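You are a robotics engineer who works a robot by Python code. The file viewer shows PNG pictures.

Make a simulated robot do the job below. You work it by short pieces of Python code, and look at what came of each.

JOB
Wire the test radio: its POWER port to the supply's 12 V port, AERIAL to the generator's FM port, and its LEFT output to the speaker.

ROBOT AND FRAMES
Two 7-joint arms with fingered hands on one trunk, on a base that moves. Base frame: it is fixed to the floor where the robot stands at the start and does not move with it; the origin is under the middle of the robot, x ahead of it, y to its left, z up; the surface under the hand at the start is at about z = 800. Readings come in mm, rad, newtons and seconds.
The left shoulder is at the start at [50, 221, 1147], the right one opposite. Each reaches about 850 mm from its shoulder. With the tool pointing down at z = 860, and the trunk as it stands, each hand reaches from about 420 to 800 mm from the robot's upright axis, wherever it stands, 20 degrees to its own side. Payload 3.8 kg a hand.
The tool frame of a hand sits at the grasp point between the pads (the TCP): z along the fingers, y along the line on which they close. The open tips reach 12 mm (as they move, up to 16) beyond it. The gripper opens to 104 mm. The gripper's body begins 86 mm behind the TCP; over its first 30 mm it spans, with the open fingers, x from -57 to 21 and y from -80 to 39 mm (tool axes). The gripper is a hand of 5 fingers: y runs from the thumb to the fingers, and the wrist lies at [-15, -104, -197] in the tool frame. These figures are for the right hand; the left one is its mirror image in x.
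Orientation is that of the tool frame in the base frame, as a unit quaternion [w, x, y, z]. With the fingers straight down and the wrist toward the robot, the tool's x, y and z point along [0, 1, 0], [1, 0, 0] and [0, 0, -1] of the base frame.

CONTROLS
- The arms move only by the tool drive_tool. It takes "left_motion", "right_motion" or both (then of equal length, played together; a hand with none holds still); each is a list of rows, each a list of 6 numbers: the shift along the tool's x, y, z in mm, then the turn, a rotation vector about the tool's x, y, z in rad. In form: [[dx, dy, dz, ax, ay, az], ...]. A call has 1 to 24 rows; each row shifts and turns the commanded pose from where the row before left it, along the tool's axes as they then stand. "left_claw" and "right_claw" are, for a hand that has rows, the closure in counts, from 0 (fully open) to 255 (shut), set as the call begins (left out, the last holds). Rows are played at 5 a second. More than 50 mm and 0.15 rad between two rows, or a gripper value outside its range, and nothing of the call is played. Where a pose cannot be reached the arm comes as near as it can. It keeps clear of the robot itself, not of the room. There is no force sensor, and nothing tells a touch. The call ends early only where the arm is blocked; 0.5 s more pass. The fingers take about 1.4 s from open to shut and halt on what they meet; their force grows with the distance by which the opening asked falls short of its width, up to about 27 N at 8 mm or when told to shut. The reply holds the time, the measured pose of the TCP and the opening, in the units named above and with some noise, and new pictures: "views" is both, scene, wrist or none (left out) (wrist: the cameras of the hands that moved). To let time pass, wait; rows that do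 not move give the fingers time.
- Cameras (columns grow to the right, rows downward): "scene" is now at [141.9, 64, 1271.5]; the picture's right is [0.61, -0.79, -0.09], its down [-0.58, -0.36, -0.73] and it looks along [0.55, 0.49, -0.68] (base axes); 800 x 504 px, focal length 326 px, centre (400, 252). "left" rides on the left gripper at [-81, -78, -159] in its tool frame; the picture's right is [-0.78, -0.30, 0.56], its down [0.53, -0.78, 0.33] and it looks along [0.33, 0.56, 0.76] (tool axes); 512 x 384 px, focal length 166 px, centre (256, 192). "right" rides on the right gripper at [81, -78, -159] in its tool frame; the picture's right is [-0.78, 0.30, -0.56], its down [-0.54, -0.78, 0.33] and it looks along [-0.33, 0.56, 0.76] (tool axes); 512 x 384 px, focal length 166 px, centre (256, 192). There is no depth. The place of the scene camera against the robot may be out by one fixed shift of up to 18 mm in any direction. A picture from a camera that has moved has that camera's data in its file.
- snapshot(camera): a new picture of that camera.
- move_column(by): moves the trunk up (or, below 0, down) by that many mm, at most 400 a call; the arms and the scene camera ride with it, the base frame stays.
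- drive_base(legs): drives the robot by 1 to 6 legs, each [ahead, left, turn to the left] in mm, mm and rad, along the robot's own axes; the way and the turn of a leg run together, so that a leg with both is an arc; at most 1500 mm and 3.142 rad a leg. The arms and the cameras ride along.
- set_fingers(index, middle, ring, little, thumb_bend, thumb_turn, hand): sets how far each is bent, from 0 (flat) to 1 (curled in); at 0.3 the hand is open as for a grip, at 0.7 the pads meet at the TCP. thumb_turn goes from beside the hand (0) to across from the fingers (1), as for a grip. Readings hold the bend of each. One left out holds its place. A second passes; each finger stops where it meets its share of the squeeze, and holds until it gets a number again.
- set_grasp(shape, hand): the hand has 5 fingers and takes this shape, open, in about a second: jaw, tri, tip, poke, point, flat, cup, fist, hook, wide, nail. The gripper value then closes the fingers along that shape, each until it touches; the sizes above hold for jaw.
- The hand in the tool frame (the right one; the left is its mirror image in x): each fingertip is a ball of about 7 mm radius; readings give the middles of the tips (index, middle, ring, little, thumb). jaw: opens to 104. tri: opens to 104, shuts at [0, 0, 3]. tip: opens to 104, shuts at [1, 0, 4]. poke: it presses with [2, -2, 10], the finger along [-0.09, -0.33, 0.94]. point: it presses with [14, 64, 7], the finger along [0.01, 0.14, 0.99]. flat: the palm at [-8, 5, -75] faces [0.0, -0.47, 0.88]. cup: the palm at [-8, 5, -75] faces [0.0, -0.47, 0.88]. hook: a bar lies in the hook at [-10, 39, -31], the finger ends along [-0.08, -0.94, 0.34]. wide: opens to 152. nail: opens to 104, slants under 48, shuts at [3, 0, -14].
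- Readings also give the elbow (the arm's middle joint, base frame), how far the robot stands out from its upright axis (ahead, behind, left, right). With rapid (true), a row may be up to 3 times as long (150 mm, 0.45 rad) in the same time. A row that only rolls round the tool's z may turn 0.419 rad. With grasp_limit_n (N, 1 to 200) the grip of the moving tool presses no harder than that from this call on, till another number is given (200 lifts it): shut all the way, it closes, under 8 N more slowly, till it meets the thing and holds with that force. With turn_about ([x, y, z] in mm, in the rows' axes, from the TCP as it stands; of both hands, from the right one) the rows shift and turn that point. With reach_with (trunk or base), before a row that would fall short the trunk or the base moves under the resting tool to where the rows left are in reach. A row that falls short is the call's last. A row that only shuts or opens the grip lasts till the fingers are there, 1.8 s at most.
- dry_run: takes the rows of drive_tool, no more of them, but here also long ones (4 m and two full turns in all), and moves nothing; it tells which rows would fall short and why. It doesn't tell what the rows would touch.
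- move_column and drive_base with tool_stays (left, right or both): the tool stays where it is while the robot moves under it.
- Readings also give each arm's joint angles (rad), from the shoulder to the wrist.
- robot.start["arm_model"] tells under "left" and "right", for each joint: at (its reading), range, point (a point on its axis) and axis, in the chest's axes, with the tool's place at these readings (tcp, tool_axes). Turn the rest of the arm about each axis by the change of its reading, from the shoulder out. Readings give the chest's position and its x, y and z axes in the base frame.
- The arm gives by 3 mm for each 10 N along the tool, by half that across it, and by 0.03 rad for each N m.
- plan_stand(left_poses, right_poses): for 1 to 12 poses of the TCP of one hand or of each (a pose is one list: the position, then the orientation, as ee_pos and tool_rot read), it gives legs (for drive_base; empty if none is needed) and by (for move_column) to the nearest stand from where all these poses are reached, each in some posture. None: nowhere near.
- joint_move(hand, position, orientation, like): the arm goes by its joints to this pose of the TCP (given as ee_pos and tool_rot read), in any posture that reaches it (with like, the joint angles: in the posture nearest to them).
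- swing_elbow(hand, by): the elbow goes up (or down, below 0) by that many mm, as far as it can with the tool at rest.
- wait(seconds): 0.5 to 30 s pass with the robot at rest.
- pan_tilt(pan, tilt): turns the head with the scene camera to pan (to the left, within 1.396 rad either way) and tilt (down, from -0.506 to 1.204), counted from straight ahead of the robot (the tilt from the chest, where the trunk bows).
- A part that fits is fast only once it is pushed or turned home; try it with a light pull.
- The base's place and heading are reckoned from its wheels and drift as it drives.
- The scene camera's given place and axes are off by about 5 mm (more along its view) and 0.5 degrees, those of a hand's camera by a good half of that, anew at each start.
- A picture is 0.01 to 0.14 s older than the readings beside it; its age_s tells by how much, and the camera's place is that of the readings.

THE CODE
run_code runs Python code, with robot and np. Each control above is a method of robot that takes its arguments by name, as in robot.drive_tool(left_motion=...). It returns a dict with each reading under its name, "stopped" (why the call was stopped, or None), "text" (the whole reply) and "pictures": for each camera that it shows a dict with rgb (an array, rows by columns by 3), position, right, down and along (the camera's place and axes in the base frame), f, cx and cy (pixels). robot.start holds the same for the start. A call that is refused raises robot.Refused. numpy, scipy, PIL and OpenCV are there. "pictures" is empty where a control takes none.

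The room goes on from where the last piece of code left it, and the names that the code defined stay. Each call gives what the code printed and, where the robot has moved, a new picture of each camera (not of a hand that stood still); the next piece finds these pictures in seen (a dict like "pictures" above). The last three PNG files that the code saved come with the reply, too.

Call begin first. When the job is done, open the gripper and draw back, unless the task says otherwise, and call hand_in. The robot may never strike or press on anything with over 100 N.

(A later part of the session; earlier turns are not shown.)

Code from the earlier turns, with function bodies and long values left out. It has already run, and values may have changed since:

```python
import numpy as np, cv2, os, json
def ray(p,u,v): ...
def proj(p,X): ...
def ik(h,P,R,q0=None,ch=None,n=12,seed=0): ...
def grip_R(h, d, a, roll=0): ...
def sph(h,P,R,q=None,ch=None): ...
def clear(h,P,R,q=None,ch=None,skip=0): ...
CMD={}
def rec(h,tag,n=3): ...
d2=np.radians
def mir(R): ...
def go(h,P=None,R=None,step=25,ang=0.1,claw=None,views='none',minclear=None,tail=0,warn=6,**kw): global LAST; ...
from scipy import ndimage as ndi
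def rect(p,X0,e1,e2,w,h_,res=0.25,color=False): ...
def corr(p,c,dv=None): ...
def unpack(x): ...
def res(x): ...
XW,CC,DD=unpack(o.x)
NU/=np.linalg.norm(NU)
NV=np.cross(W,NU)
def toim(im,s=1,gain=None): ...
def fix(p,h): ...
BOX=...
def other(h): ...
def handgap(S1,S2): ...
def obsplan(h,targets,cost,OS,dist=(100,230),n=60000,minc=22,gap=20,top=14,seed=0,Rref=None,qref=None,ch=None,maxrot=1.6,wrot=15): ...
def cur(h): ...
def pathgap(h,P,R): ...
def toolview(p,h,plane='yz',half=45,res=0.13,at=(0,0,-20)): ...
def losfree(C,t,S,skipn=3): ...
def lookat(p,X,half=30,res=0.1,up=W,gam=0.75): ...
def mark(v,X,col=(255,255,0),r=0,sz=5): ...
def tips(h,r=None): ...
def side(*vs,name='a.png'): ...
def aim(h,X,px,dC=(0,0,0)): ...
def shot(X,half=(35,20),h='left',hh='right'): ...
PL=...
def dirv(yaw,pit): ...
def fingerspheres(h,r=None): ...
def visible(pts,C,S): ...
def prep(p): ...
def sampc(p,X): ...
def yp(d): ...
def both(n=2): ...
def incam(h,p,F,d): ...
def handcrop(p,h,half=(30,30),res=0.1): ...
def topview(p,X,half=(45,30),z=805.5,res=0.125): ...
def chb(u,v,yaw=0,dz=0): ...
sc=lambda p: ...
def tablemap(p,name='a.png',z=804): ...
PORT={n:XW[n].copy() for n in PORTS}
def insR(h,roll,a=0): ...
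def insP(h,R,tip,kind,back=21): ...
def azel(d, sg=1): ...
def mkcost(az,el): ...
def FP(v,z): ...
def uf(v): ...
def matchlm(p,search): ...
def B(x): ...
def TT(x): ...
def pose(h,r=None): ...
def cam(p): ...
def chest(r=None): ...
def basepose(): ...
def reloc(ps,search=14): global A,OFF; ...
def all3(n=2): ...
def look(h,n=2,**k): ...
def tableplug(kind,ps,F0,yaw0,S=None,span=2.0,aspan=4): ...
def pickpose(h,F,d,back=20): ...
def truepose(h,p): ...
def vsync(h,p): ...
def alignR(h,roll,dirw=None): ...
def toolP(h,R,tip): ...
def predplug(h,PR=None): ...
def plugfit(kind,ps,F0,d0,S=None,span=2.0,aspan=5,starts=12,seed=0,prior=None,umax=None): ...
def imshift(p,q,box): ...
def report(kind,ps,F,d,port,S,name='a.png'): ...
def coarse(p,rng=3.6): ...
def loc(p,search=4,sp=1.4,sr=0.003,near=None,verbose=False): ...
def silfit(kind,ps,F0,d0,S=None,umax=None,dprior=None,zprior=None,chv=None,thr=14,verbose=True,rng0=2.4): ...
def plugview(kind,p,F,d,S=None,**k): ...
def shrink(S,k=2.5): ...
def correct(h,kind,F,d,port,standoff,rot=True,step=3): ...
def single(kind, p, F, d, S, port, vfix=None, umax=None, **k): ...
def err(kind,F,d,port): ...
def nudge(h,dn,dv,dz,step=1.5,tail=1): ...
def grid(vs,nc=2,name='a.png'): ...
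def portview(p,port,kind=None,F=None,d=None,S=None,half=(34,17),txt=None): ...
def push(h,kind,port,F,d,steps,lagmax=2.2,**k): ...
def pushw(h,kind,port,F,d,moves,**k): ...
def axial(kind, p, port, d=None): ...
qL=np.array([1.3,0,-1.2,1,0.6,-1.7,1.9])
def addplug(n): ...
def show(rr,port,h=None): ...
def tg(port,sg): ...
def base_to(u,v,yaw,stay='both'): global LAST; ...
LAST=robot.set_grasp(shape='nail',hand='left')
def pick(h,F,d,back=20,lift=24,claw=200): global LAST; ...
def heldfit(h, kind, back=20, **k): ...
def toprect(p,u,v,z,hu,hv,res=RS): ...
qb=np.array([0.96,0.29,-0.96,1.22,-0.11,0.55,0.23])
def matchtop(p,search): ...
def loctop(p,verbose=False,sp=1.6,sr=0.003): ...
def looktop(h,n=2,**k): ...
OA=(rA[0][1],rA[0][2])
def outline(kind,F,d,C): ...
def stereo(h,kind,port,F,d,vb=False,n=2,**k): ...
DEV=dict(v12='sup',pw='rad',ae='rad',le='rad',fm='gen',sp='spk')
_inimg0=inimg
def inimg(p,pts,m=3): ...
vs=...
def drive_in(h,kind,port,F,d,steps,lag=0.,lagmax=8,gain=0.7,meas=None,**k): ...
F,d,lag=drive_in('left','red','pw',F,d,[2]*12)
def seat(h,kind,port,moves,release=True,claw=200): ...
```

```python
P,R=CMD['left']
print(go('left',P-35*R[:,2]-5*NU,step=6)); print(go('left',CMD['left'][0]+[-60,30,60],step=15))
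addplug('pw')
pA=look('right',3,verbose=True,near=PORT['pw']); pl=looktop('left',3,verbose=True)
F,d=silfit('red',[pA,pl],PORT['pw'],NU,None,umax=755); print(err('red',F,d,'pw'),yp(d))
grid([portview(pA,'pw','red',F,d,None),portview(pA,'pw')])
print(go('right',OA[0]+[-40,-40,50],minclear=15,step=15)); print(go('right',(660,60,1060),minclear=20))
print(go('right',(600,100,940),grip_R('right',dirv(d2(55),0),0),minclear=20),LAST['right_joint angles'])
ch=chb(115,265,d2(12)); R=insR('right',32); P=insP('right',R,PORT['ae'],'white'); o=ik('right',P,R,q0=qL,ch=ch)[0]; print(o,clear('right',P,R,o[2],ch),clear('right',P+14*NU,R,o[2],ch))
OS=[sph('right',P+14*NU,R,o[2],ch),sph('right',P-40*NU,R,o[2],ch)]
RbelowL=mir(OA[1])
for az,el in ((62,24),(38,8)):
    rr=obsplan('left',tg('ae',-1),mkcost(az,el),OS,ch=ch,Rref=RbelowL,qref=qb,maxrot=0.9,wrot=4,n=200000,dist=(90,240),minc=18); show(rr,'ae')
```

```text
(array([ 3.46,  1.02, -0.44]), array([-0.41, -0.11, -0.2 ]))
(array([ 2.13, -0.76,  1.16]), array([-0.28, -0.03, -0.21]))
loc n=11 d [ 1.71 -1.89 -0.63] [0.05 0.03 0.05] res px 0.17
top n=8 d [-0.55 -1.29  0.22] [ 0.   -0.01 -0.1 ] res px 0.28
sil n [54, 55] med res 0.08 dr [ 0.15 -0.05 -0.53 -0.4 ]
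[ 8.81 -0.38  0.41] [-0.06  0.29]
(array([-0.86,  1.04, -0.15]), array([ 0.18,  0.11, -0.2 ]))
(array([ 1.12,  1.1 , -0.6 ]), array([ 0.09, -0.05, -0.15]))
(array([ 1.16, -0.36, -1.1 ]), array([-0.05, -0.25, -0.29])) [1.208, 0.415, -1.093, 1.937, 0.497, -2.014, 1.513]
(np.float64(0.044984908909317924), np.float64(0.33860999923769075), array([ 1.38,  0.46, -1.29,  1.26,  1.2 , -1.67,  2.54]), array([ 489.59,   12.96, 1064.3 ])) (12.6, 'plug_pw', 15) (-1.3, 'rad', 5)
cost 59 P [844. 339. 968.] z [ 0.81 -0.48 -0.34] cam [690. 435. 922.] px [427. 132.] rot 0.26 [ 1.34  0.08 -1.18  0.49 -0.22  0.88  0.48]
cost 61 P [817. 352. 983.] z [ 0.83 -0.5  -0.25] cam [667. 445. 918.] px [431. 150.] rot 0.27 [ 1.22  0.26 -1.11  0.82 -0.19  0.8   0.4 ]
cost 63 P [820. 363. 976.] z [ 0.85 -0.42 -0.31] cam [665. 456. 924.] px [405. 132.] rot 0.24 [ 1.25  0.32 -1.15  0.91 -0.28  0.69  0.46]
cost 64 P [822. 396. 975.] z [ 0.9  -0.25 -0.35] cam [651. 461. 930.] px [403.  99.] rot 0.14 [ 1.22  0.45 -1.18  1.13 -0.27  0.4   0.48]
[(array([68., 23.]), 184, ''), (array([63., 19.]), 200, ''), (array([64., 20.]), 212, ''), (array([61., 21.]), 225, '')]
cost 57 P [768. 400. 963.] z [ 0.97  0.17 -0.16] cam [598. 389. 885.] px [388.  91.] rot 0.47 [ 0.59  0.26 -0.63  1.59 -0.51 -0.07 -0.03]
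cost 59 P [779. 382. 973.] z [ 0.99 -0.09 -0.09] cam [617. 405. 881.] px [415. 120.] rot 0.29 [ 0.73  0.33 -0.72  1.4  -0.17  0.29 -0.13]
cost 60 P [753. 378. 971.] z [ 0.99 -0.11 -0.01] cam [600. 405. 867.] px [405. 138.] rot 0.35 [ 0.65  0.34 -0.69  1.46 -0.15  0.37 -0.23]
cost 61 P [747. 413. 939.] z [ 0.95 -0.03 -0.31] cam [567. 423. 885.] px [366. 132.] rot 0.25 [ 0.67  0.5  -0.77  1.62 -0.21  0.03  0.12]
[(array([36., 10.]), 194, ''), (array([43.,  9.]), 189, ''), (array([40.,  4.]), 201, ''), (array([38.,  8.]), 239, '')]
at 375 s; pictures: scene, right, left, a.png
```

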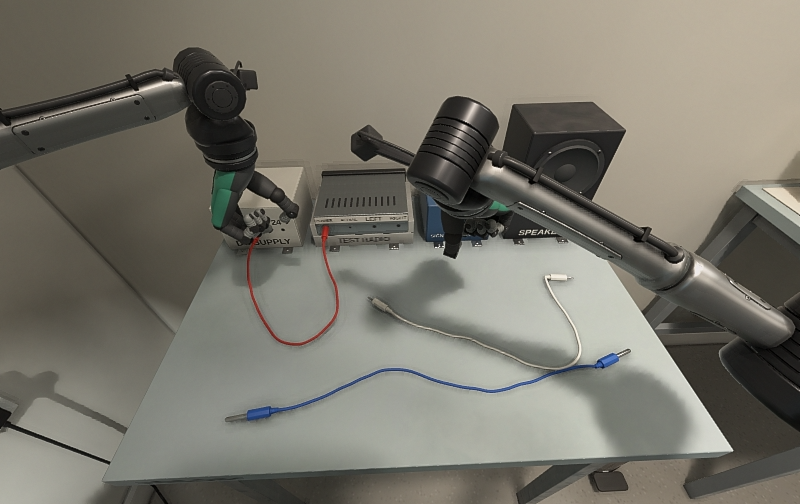

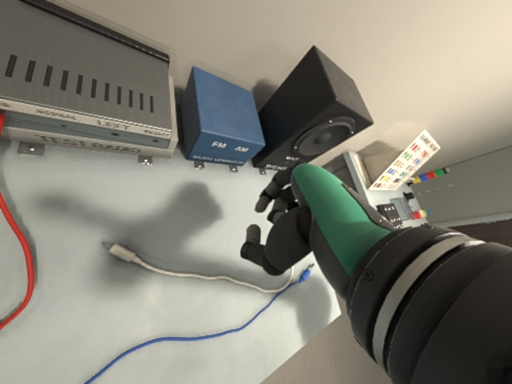

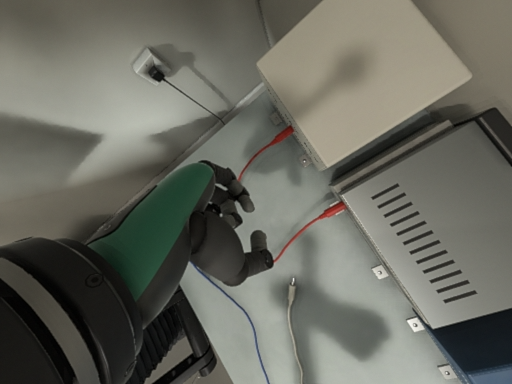

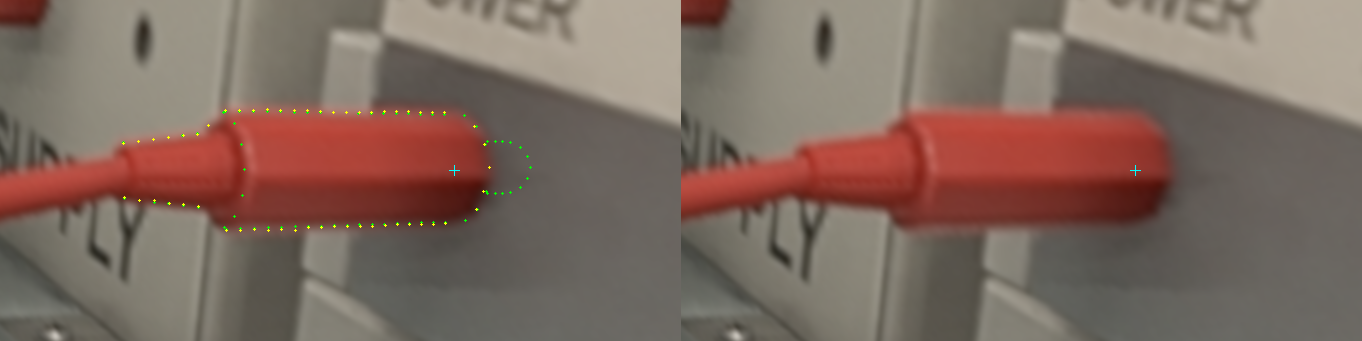

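```python
rA=obsplan('left',tg('ae',-1),mkcost(62,24),OS,ch=ch,Rref=RbelowL,qref=qb,maxrot=0.9,wrot=4,n=200000,dist=(90,240),minc=18)
OA=(rA[1][1],rA[1][2])
print(go('left',(620,480,1000),grip_R('left',dirv(d2(-45),0),d2(45)),minclear=20),LAST['left_joint angles'])
print(go('left',(680,520,1060),OA[1],minclear=20,claw=215),LAST['left_joint angles'])
print(go('right',(620,150,900),grip_R('right',dirv(d2(55),0),0),minclear=20))
base_to(115,268,12)
robot.pan_tilt(pan=-0.25,tilt=0.65)
reloc(all3()); print(basepose(),LAST['right_joint angles'])
```

```text
cost 59 P [844. 339. 968.] z [ 0.81 -0.48 -0.34] cam [690. 435. 922.] px [427. 132.] rot 0.26 [ 1.34  0.08 -1.18  0.49 -0.22  0.88  0.48]
cost 61 P [817. 352. 983.] z [ 0.83 -0.5  -0.25] cam [667. 445. 918.] px [431. 150.] rot 0.27 [ 1.22  0.26 -1.11  0.82 -0.19  0.8   0.4 ]
cost 63 P [820. 363. 976.] z [ 0.85 -0.42 -0.31] cam [665. 456. 924.] px [405. 132.] rot 0.24 [ 1.25  0.32 -1.15  0.91 -0.28  0.69  0.46]
cost 64 P [822. 396. 975.] z [ 0.9  -0.25 -0.35] cam [651. 461. 930.] px [403.  99.] rot 0.14 [ 1.22  0.45 -1.18  1.13 -0.27  0.4   0.48]
(array([ 3.48,  1.56, -1.3 ]), array([ 0.25, -0.06, -0.32])) [1.628, 1.817, -1.566, 2.484, 0.661, -0.946, 2.185]
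(array([4.09, 1.14, 0.1 ]), array([-0.18, -0.41, -0.42])) [2.595, 1.791, -2.581, 1.702, 0.155, 0.916, 0.428]
(array([ 0.64, -0.16,  0.8 ]), array([0.  , 0.  , 0.03]))
None []
base [113.72 264.6 ] 11.426797408796565 L [ 685.05  515.7  1059.8 ] [ 261.63  743.43 1197.6 ] R [618.05 144.87 900.5 ] [ 411.93 -109.96 1023.4 ]
reloc [19, 14, 16] [-0.96  2.99] 0.3144718588885291 med res 0.423317004056706
[114.68 264.1    0.2 ] [0.988, 0.86, -0.953, 2.152, 0.536, -1.984, 1.689]
at 391 s; pictures: scene, right, left
```

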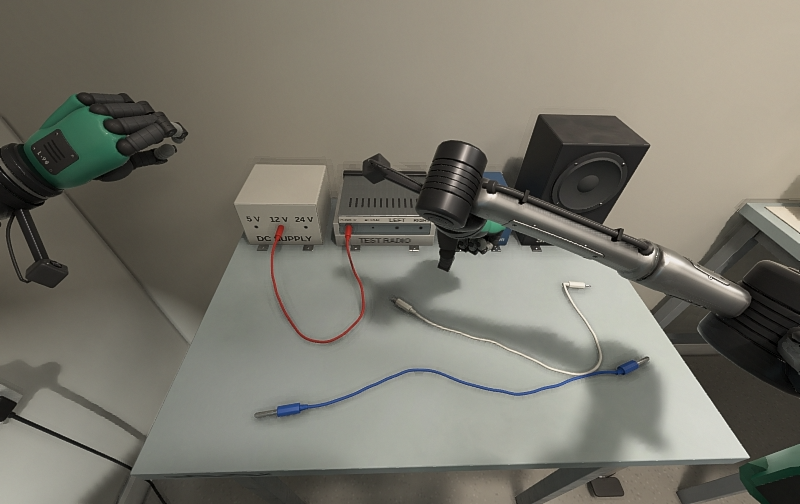

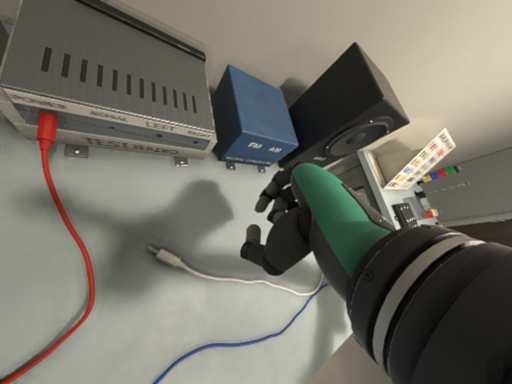

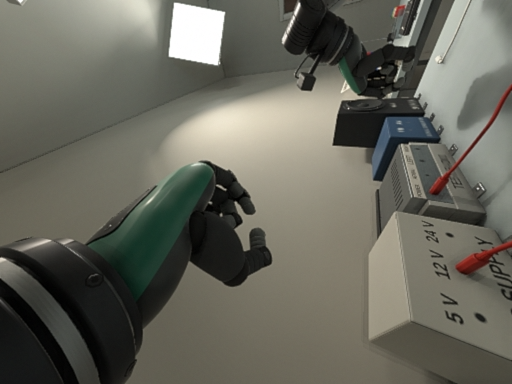

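```python
LAST=robot.swing_elbow(hand='left',by=-160); print(TT(LAST['left_elbow']),LAST['left_joint angles'])
LAST=robot.swing_elbow(hand='right',by=80); print(TT(LAST['right_elbow']),LAST['right_joint angles'])
F=np.array([608,230.5,805.8]); d=dirv(d2(51),0); Pg,Rg=pickpose('right',F,d)
print(go('right',Pg+[-8,-8,35],Rg,minclear=12,claw=200),LAST['right_joint angles'])
pr=look('right',3,verbose=True); S=shrink(fingerspheres('right')); vsync('right',pr)
tv=topview(pr,(603,225)); 
F,d=silfit('white',[pr],F,d,S,zprior=805.8,rng0=3,thr=8); print(F,yp(d))
side(tv,plugview('white',pr,F,d,S))
```

```text
[ 228.07  739.6  1038.7 ] [1.011, 0.937, -0.871, 1.513, -0.201, 0.813, 0.651]
[ 434.85 -123.8  1106.2 ] [1.449, 0.972, -1.454, 2.152, 0.791, -1.815, 1.918]
(array([-0.19, -0.13, -0.5 ]), array([-0.14,  0.09,  0.03])) [1.335, 0.749, -1.555, 2.075, 0.686, -1.881, 2.162]
loc n=16 d [-1.87  1.16  0.47] [-0.1  -0.02 -0.16] res px 0.15
vsync right [-3.95 -0.75  1.28] [-0.21  0.04 -0.2 ] read-true [ 3.76  0.62 -1.78]
sil n [53] med res 0.09 dr [0.08 0.25]
[607.59 233.12 805.8 ] [50.52  0.  ]
at 396 s; pictures: scene, right, a.png
```

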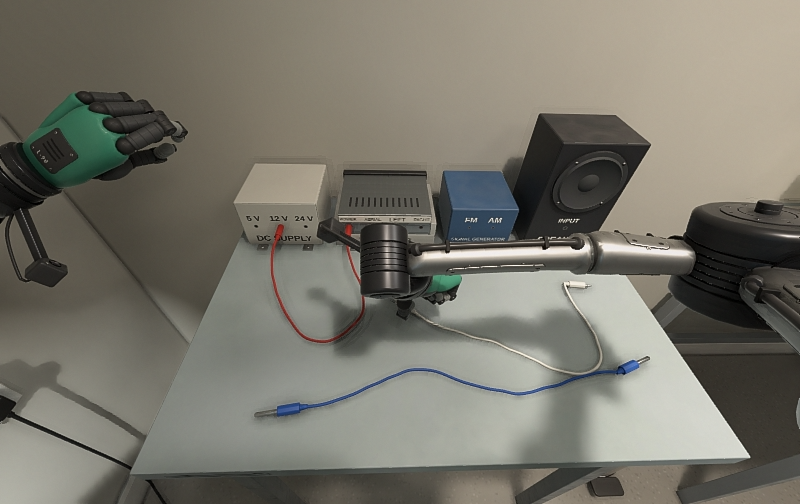

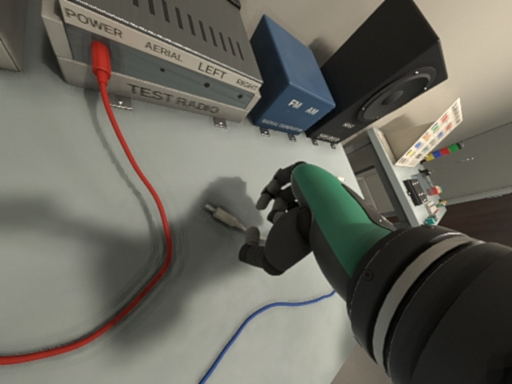

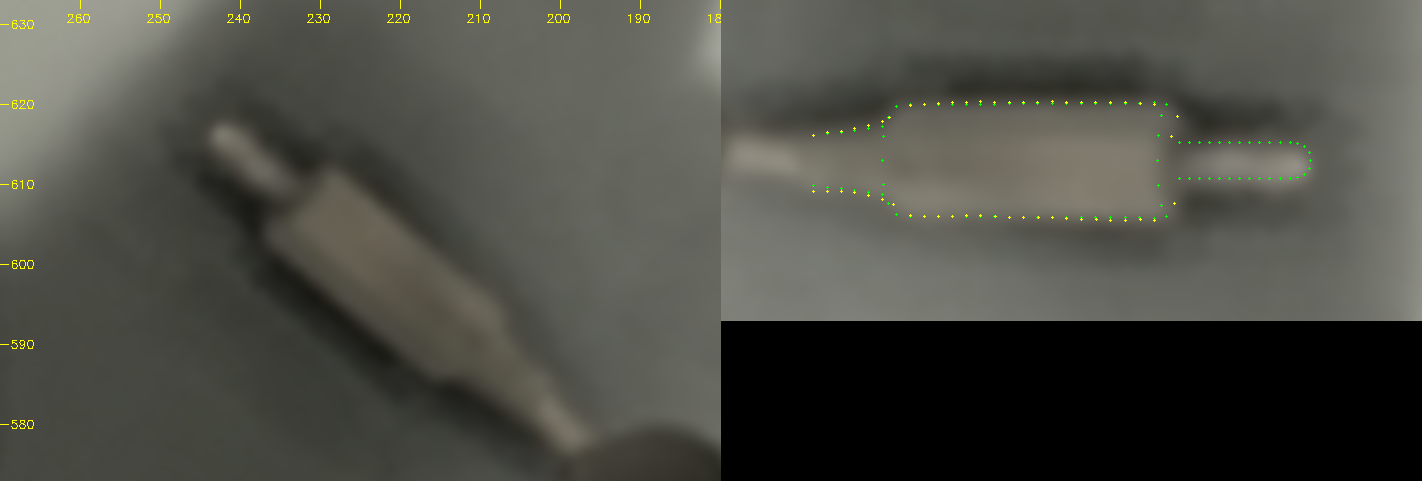

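```python
PL['white'].update(rb=5.6,pin=13.8)
Pg,Rg=pick('right',F,d,back=20.5)
v0=heldfit('right','white',thr=8)
assert 3<LAST['right_opening']<9
R=alignR('right',33); P=toolP('right',R,PORT['ae']-45*NU); print(P,clear('right',P,R))
print(go('right',CMD['right'][0]+[0,0,35],step=10))
print(go('right',P+[-5,-15,15],R,step=10,ang=0.06,minclear=10),LAST['right_opening'],LAST['right_joint angles'])
print(go('right',P,R,step=8,minclear=5),LAST['right_opening'])
po=looktop('right',3,verbose=True); vsync('right',po)
side(v0)
P2=OA[0]+[-40,50,40]; print(pathgap('left',P2,OA[1]))
```

```text
vis-cmd [ 1.58  1.19 -0.71]
zs [np.float64(-2.900000000000091), np.float64(-1.6000000000000227), np.float64(-2.1000000000000227)]
down (array([ 4.57, -0.03, -1.5 ]), array([ 0.34,  0.08, -0.06])) [614.68 202.55 807.41 585.28 226.94 808.29]
shut (array([ 4.21,  0.14, -1.7 ]), array([ 0.34,  0.08, -0.06])) 7.2
lift (array([ 2.47, -0.03, -3.4 ]), array([ 0.34,  0.08, -0.06])) 7.1
4.9
4.9 [  4.3   9.1 -13.2   2.1 -11.2 -15.7]
sil n [20] med res 0.07 dr [0.42 0.  ]
held {'kind': 'white', 'F': array([ 25.45,  -2.25, -11.3 ]), 'd': array([ 0.99, -0.11,  0.03])}
[669.86 285.57 841.22] (18.5, 'plug_pw', 15)
(array([ 2.46, -3.34, -1.7 ]), array([ 0.34,  0.08, -0.06]))
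(array([ 3.95, -0.9 ,  0.48]), array([ 0.21, -0.05,  0.32])) 4.4 [1.274, 0.564, -1.171, 1.513, 1.196, -1.768, 2.745]
(array([ 3.67, -0.66, -1.22]), array([ 0.21, -0.05,  0.32])) 4.3
top n=12 d [ 0.47 -0.19  1.58] [-0.02 -0.09 -0.01] res px 0.13
vsync right [1.54 0.7  1.15] [ 0.23 -0.02  0.3 ] read-true [ 2.13 -1.37 -2.36]
(np.float64(64.61125185561579), 78.2)
at 410 s; pictures: scene, right, a.png
```

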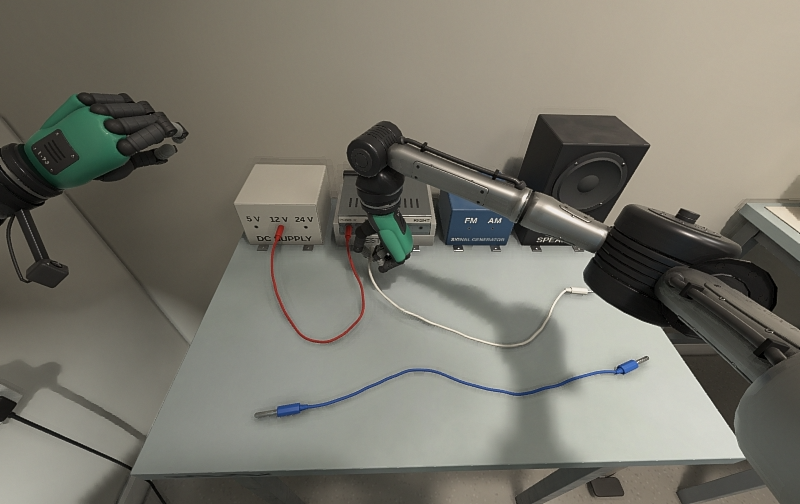

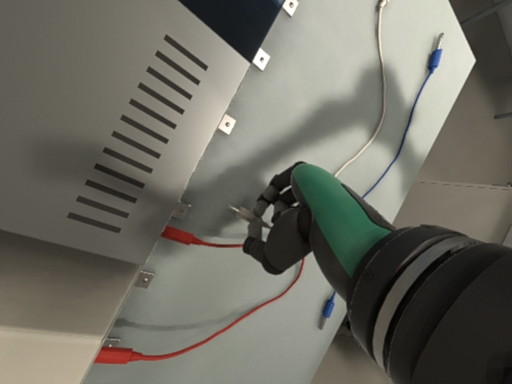

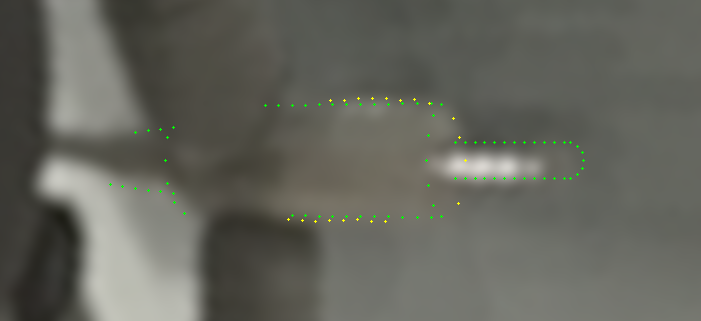

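```python
print(go('left',P2,OA[1],minclear=20,step=20)); print(pathgap('left',*OA)); print(go('left',*OA,minclear=15,step=10),LAST['left_joint angles'],TT(LAST['left_elbow']))
def axview(p,X,half=(34,14),res=0.1,mode='rgb',d=None):
    d=NU if d is None else d; up=np.cross(d,X-p['position']); up/=np.linalg.norm(up)
    if up[2]<-0.5 or (abs(up[2])<=0.5 and up[1]<0): up=-up
    v=lookat(p,X,half,up=up,res=res); im,a,b=rect(p,X,v['right'],v['down'],half[0],half[1],res,True)
    if mode=='chroma': c=ndi.gaussian_filter(im[...,0]-im[...,2],2); lo,hi=np.percentile(c,2),min(np.percentile(c,99),np.percentile(c,2)+35); v['rgb']=toim((c-lo)/(hi-lo)*255)
    else: lo,hi=np.percentile(im,[1,98]); v['rgb']=toim(255*np.clip((im-lo)/(hi-lo),0,1)**0.8)
    return v
def axis_ticks(v,X,ss,col=(0,255,255)):
    for s in ss: mark(v,X+s*NU,col,sz=3)
pA=look('left',6,verbose=True,near=PORT['ae']); po=looktop('right',6,verbose=True)
Xc=PORT['ae']-68*NU; vs=[axview(p,Xc,mode=m) for m in ('rgb','chroma') for p in (pA,po)]
for v in vs: axis_ticks(v,PORT['ae'],range(-100,-30,10))
grid(vs)
```

```text
(array([ 1.12,  0.19, -0.56]), array([-0.16, -0.22, -0.08]))
(np.float64(40.47940530194178), 32.4)
(array([-0.56,  0.05, -0.36]), array([-0.16, -0.22, -0.08])) [1.182, 0.23, -0.988, 0.805, -0.332, 0.82, 0.45] [ 366.34  588.93 1015.  ]
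loc n=7 d [ 0.5  -0.15  0.16] [-0.08 -0.01 -0.01] res px 0.16
top n=12 d [ 0.56 -0.26  1.11] [-0.02 -0.1  -0.01] res px 0.17
at 414 s; pictures: scene, left, a.png
```

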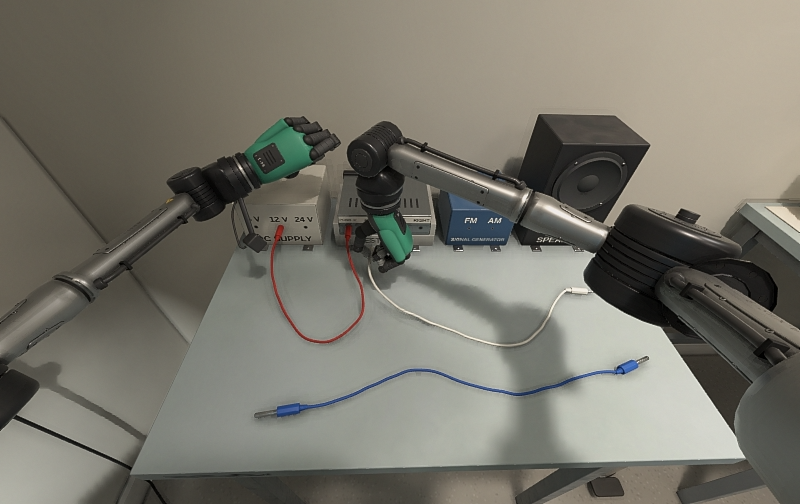

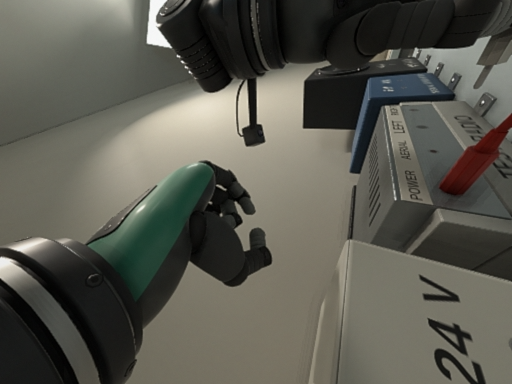

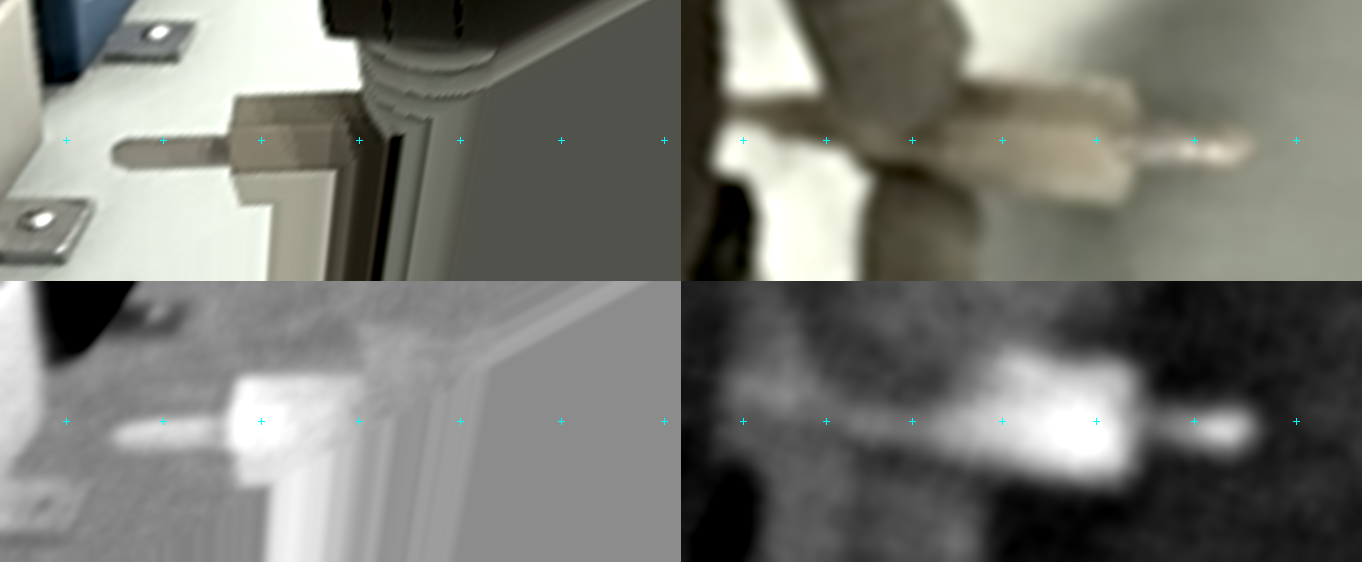

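```python
def manual(kind,va,vb,a_pts,b_pts,tipa):
    # two points on the axis in each view; tipa: the pin's end in view a
    ns=[]
    for v,pts in ((va,a_pts),(vb,b_pts)):
        n=np.cross(ray(v,*pts[0]),ray(v,*pts[1])); ns.append(n/np.linalg.norm(n))
    d=np.cross(*ns); d/=np.linalg.norm(d); d*=np.sign(d@NU)
    r_=ray(va,*tipa); t=(ns[1]@(vb['position']-va['position']))/(ns[1]@r_); tip=va['position']+t*r_
    return tip-PL[kind]['pin']*d,d
F,d=manual('white',vs[0],vs[1],[(120,155),(228,150.5)],[(1240-681,149),(760-681,130)],(111,155.4)); print(err('white',F,d,'ae'),yp(d))
BIAS=np.array([0,-0.2,0.3])
for n_ in ('ae','le','fm','sp'): PORT[n_]=XW[n_]+BIAS
F,d=correct('right','white',F,d,'ae',24,step=5)
P,R=aim('left',PORT['ae']-20*NU,(425,135)); print(pathgap('left',P,R)); go('left',P,R,minclear=15,step=10)
def pair(h,port,so,n=5,top=True,half=(34,14)):
    pA=look(other(h),n,near=PORT[port],verbose=True); po=looktop(h,n,verbose=True) if top else fix(rec(h,'t',n),h)
    Xc=PORT[port]-(so+20)*NU; vs=[axview(p,Xc,mode=m,half=half) for m in ('rgb','chroma') for p in (pA,po)]
    for v in vs: axis_ticks(v,PORT[port],range(-100,1,10))
    grid(vs); return pA,po,vs
pA,po,vs=pair('right','ae',24)
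```

```text
[-44.23  -0.62  -1.89] [-2.39 -3.25]
(np.float64(34.416457020475136), 31.8)
loc n=7 d [-0.14 -0.3   1.71] [-0.15 -0.03 -0.05] res px 0.10
top n=10 d [0.41 0.87 1.52] [-0.   -0.05 -0.07] res px 0.18
at 417 s; pictures: scene, right, left, a.png
```

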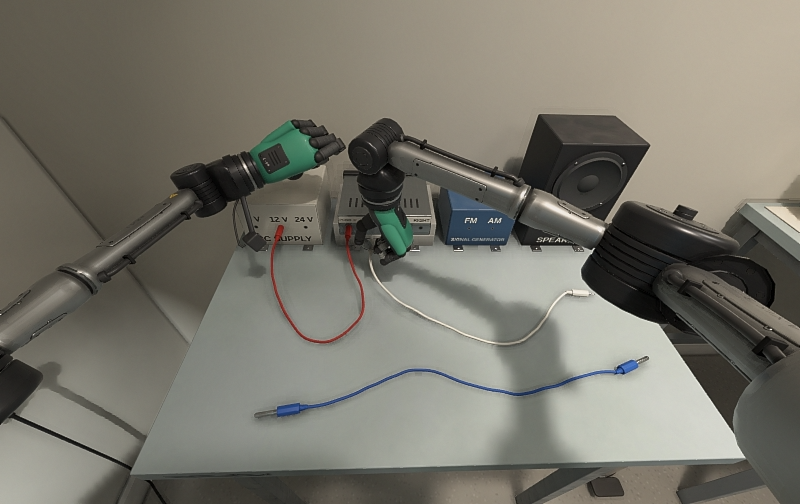

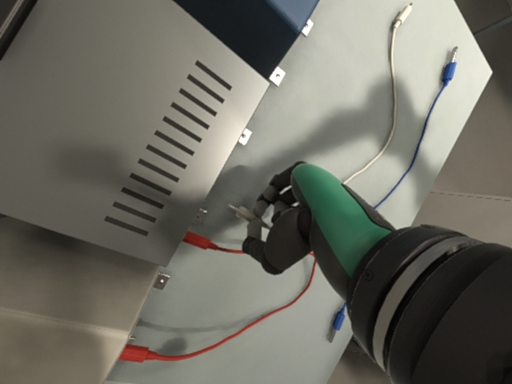

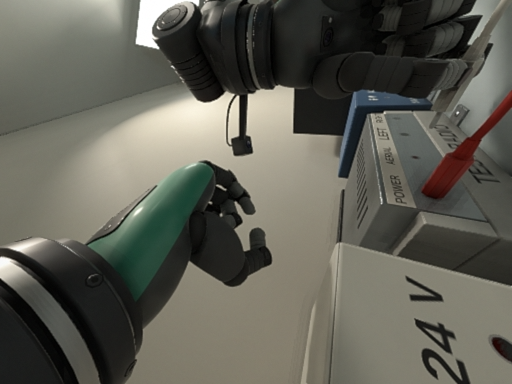

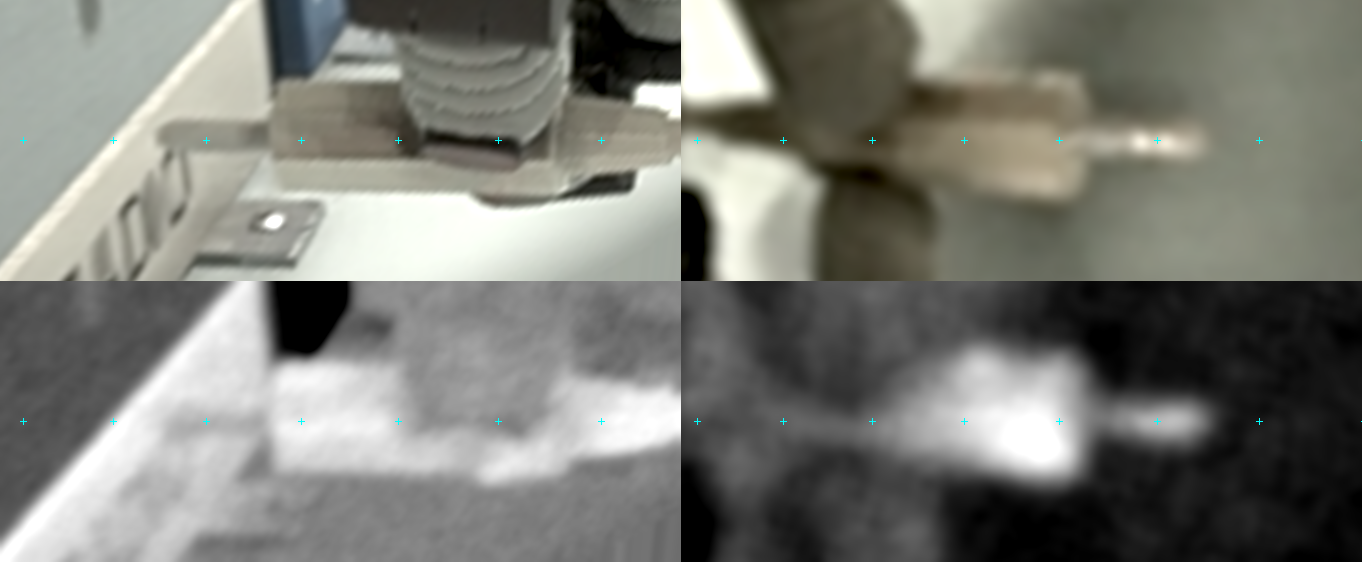

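```python
F,d=manual('white',vs[0],vs[1],[(180,135),(620,138)],[(1190-681,140),(800-681,136)],(157,135)); print(err('white',F,d,'ae'),yp(d))
INCAM={}
def store(h,po,F,d): INCAM[h]=incam(h,po,F,d)
def fromcam(h,po):
    M=np.stack([po['right'],po['down'],po['along']],axis=1); return po['position']+M@INCAM[h][0],M@INCAM[h][1]
store('right',po,F,d); HREF=handcrop(po,'right',(23,28))
def stereo_w(h,kind,port,F,d,n=4,vb=False,own=None,**k):
    pA=look(other(h),n,near=PORT[port],verbose=vb); po=(own or looktop)(h,n,verbose=vb)
    Fo,do=fromcam(h,po); Pt,Rt=truepose(h,po); S=shrink(fingerspheres(h),1.5); S=(S[0]-pose(h)[0]+Pt,S[1])
    F1,d1=silfit(kind,[pA],Fo,do,S,umax=PORT[port][0]+0.5,dprior=(do,1.5),verbose=vb,chv=(1,0,-1) if kind=='white' else None,thr=4 if kind=='white' else 14)
    # meet the watcher's ray with the own camera's plane through the plug
    nrm=np.cross(do,Fo-po['position']); nrm/=np.linalg.norm(nrm); r_=F1-pA['position']; r_/=np.linalg.norm(r_)
    F2=F1+r_*((Fo-F1)@nrm)/(r_@nrm); nA=np.cross(d1,r_); d2_=np.cross(nA,nrm); d2_/=np.linalg.norm(d2_); d2_*=np.sign(d2_@NU)
    print('   own-only',err(kind,Fo,do,port),yp(do))
    return F2,d2_,pA,po,S
out=[]
for so in (12,5,2.5):
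    F,d=correct('right','white',F,d,'ae',so,rot=False,step=4)
    F,d,pA,po,S=stereo_w('right','white','ae',F,d,vb=True); print(so,err('white',F,d,'ae'),yp(d))
    a_=axview(pA,PORT['ae']-20*NU); b_=axview(po,PORT['ae']-20*NU)
    for v in (a_,b_): axis_ticks(v,PORT['ae'],range(-60,1,10))
    for Q in pA['found']: u_,v_=proj(a_,Q); cv2.circle(a_['rgb'],(int(u_),int(v_)),1,(255,0,0),-1)
    out+=[a_,b_]
grid(out)
```

```text
[-24.7   -0.05   0.59] [-1.31  0.2 ]
loc n=5 d [-0.09 -0.    1.37] [-0.1  -0.01 -0.02] res px 0.07
top n=11 d [ 0.47 -0.09  1.97] [-0.03 -0.03 -0.06] res px 0.26
sil n [27] med res 0.14 dr [0.34 0.29]
   own-only [-11.16  -0.07   0.5 ] [-1.34  0.25]
12 [-11.36  -0.2    1.49] [-1.48  1.35]
loc n=5 d [-0.17  0.28  1.38] [-0.09 -0.01 -0.01] res px 0.08
top n=11 d [0.25 0.45 2.42] [-0.01 -0.02 -0.07] res px 0.22
sil n [23] med res 0.07 dr [0.17 0.32]
   own-only [-5.75  0.24 -1.43] [-1.33  0.13]
5 [-5.34  0.32 -2.08] [-1.23 -0.61]
loc n=2 d [ 0.09 -0.24  1.31] [-0.07 -0.03 -0.  ] res px 0.05
top n=10 d [0.4  0.95 0.85] [-0.02 -0.01 -0.12] res px 0.26
sil n [27] med res 0.05 dr [-0.01  0.38]
   own-only [-2.1   0.15  0.  ] [-1.37  0.2 ]
2.5 [-1.7   0.18 -0.28] [-1.3  -0.29]
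at 419 s; pictures: scene, right, a.png
```

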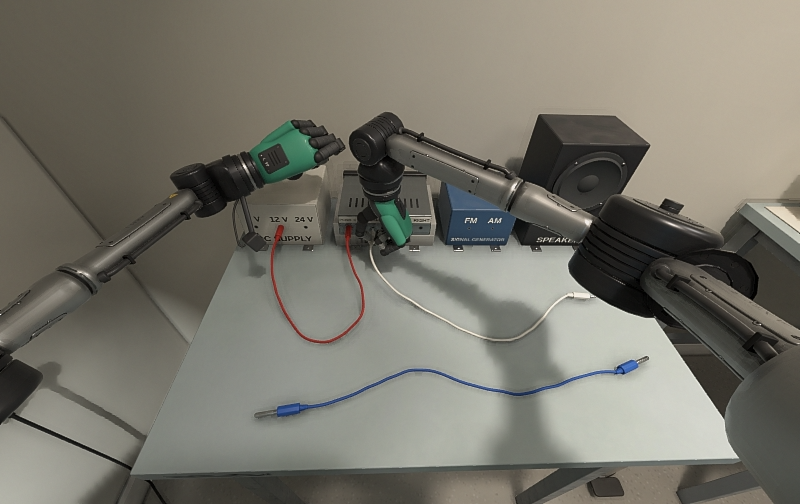

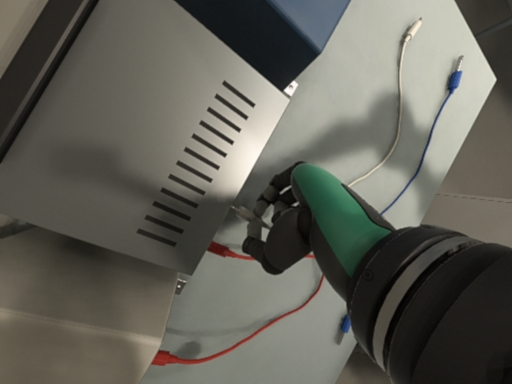

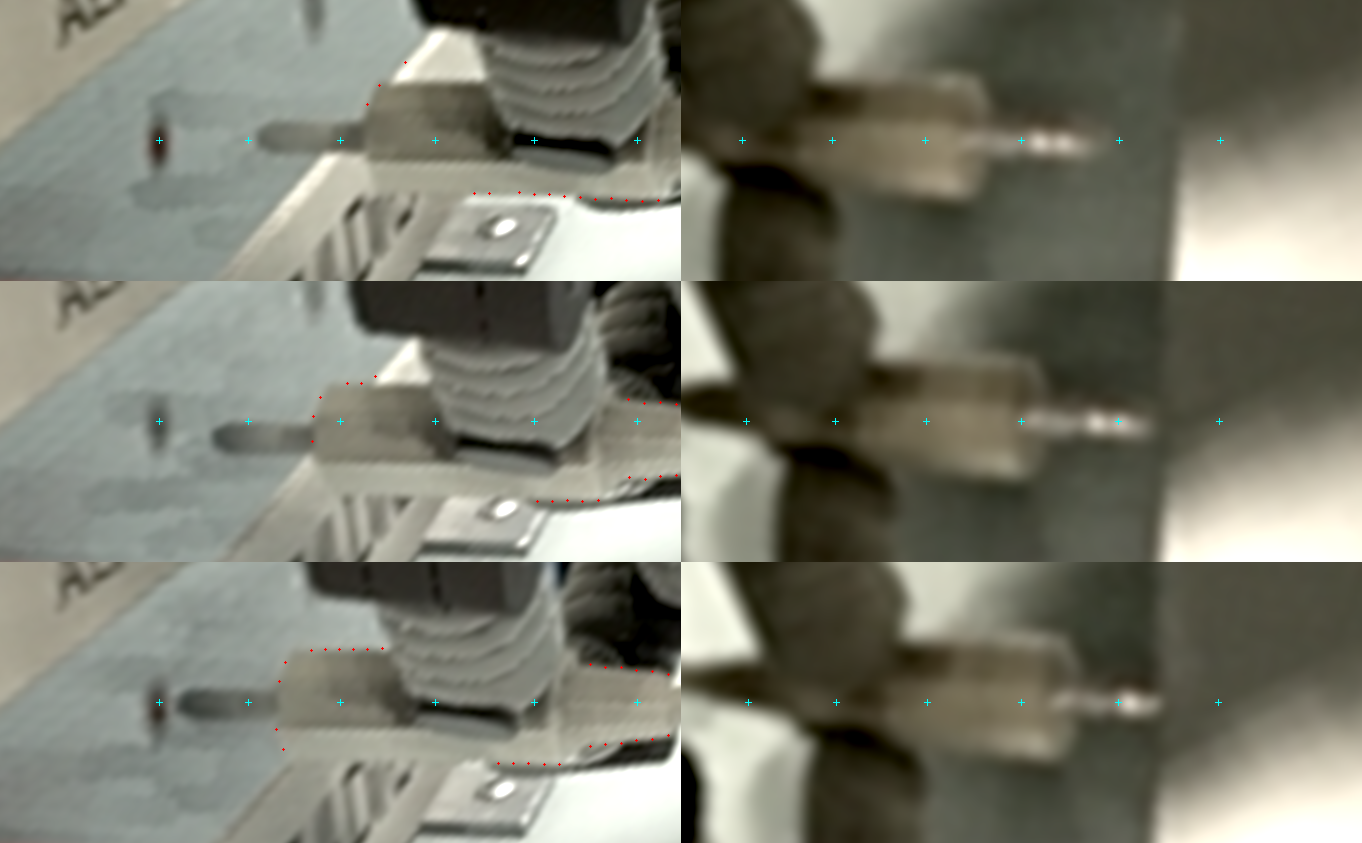

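```python
def drive_w(h,kind,port,steps,Fo,do,gain=0.7,own=None,stop=None):
    vs=[]; full=PL[kind]['pin']; lag=0
    for dn in steps:
        e=err(kind,Fo,do,port); g=Fo-20*do-PORT[port]; gv,gz=(g@NV,g[2]) if e[0]>2.5 else (e[1],e[2])
        cv_,cz=np.clip(-gain*gv,-1,1),np.clip(-gain*gz,-1,1)
        D,ee=nudge(h,dn,cv_,cz,step=2.5,tail=2)
        pA=look(other(h),2,near=PORT[port]); po=(own or looktop)(h,2); Fo,do=fromcam(h,po); e1=err(kind,Fo,do,port); lag+=dn-(e1[0]-e[0])
        print('step %.1f corr %.1f %.1f'%(dn,cv_,cz),'hand says tip',e1,yp(do),'lag %.1f'%lag,'read',ee,LAST[h+'_opening'])
        v=axview(pA,PORT[port]-20*NU); axis_ticks(v,PORT[port],range(-60,1,10)); mark(v,Fo,(255,0,0)); cv2.putText(v['rgb'],'%.1f'%e1[0],(5,20),0,0.6,(255,255,0),1); vs.append(v)
        if lag>(stop or 7) or e1[0]>full+0.5: break
    grid(vs[-8:]); return Fo,do
go('right',claw=255,grasp_limit_n=27,tail=1)
Fo,do=fromcam('right',looktop('right',2))
Fo,do=drive_w('right','white','ae',[1.5,1.5,1.5,2,2,2],Fo,do,stop=4)
```

```text
step 1.5 corr -0.0 -0.3 hand says tip [-0.68 -0.05  0.38] [-1.35  0.22] lag -0.0 read [ 1.29 -1.42  0.14] 4.3
step 1.5 corr 0.0 -0.3 hand says tip [ 1.44 -0.2   0.62] [-1.36  0.18] lag -0.6 read [ 2.09 -2.19 -1.  ] 4.3
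step 1.5 corr 0.1 -0.4 hand says tip [2.52 0.24 0.2 ] [-1.32  0.24] lag -0.2 read [ 2.34 -1.15 -1.46] 4.3
step 2.0 corr -0.4 -0.0 hand says tip [ 4.1   0.11 -0.25] [-1.26  0.21] lag 0.2 read [ 1.15 -0.41 -1.72] 4.1
step 2.0 corr -0.3 0.3 hand says tip [ 5.11 -0.51  0.36] [-1.29  0.21] lag 1.2 read [ 1.31 -0.65 -0.88] 4.2
step 2.0 corr 0.1 -0.2 hand says tip [ 7.52 -0.44  0.05] [-1.31  0.23] lag 0.8 read [ 2.08 -0.49 -1.82] 4.2
at 424 s; pictures: scene, right, a.png
```

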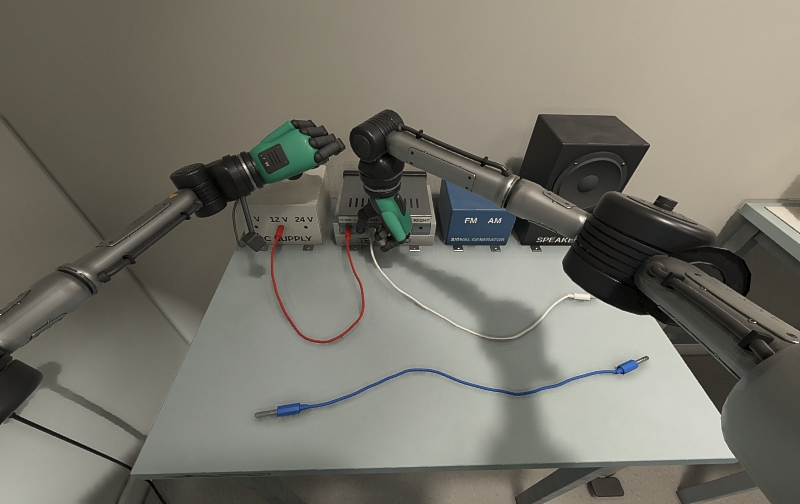

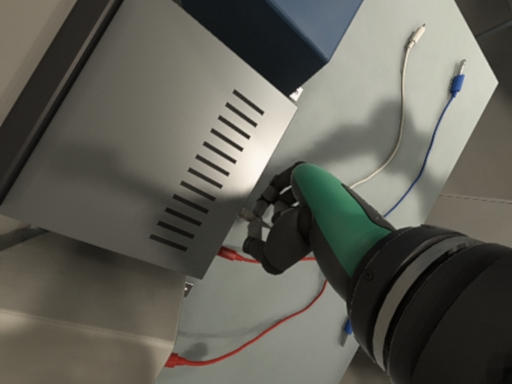

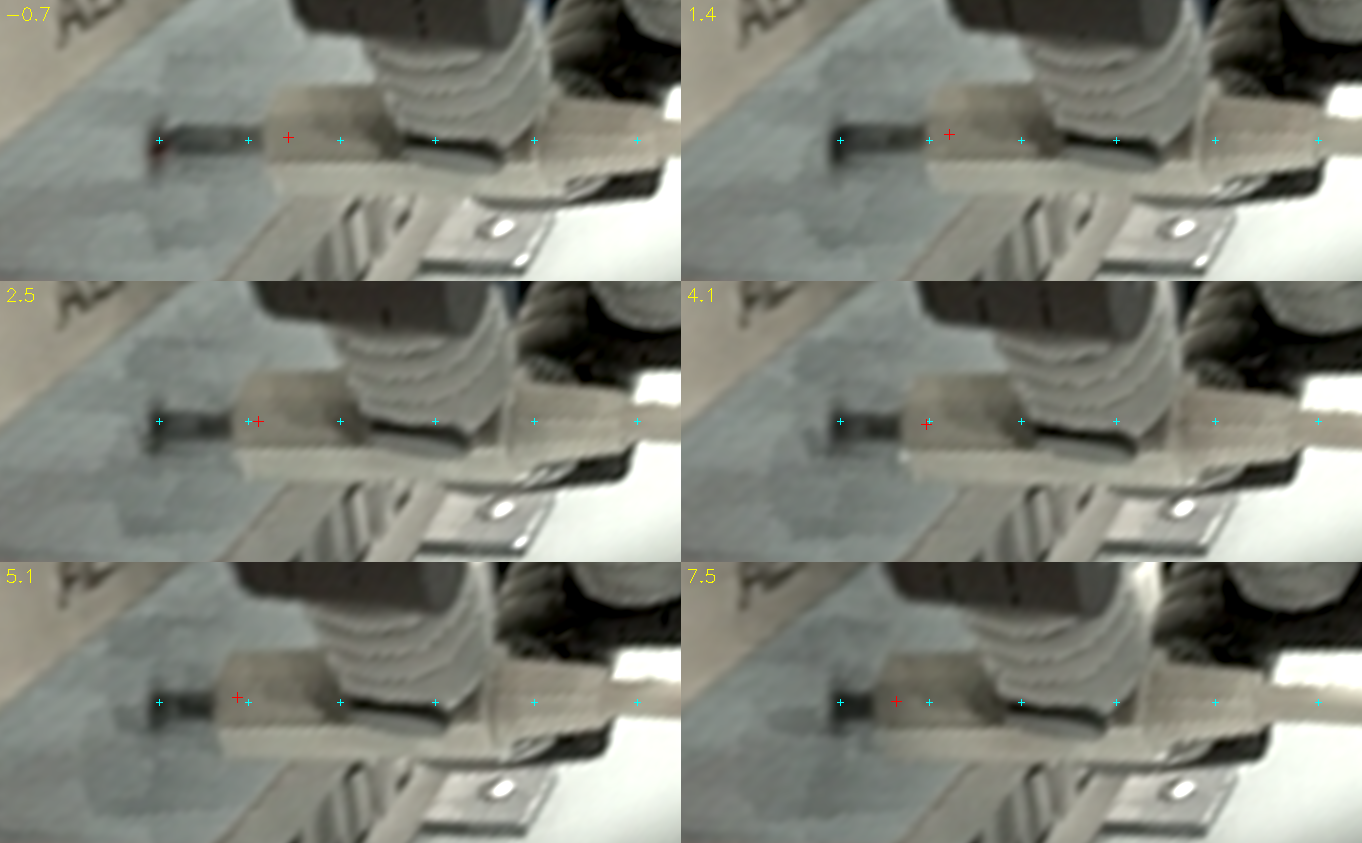

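```python
Fo,do=drive_w('right','white','ae',[2]*8,Fo,do,stop=6)
```

```text
step 2.0 corr 0.1 0.1 hand says tip [ 8.76 -0.25  0.73] [-1.33  0.07] lag 0.8 read [ 0.44 -0.47 -0.28] 4.1
step 2.0 corr -0.1 -0.5 hand says tip [10.07 -0.34  0.29] [-1.3   0.15] lag 1.5 read [-1.44  0.14 -1.8 ] 4.1
step 2.0 corr -0.0 -0.1 hand says tip [10.92 -0.94  0.01] [-1.27  0.19] lag 2.6 read [-2.23 -1.94 -0.56] 3.6
no landmarks
step 2.0 corr 0.4 0.1 hand says tip [13.77 -1.1  -0.47] [-1.33  0.23] lag 1.8 read [-0.48 -2.11 -1.33] 3.4
no landmarks
step 2.0 corr 0.5 0.4 hand says tip [14.84 -0.9   0.02] [-1.39  0.16] lag 2.7 read [-3.01 -3.02 -0.96] 3.4
at 428 s; pictures: scene, right, a.png
```

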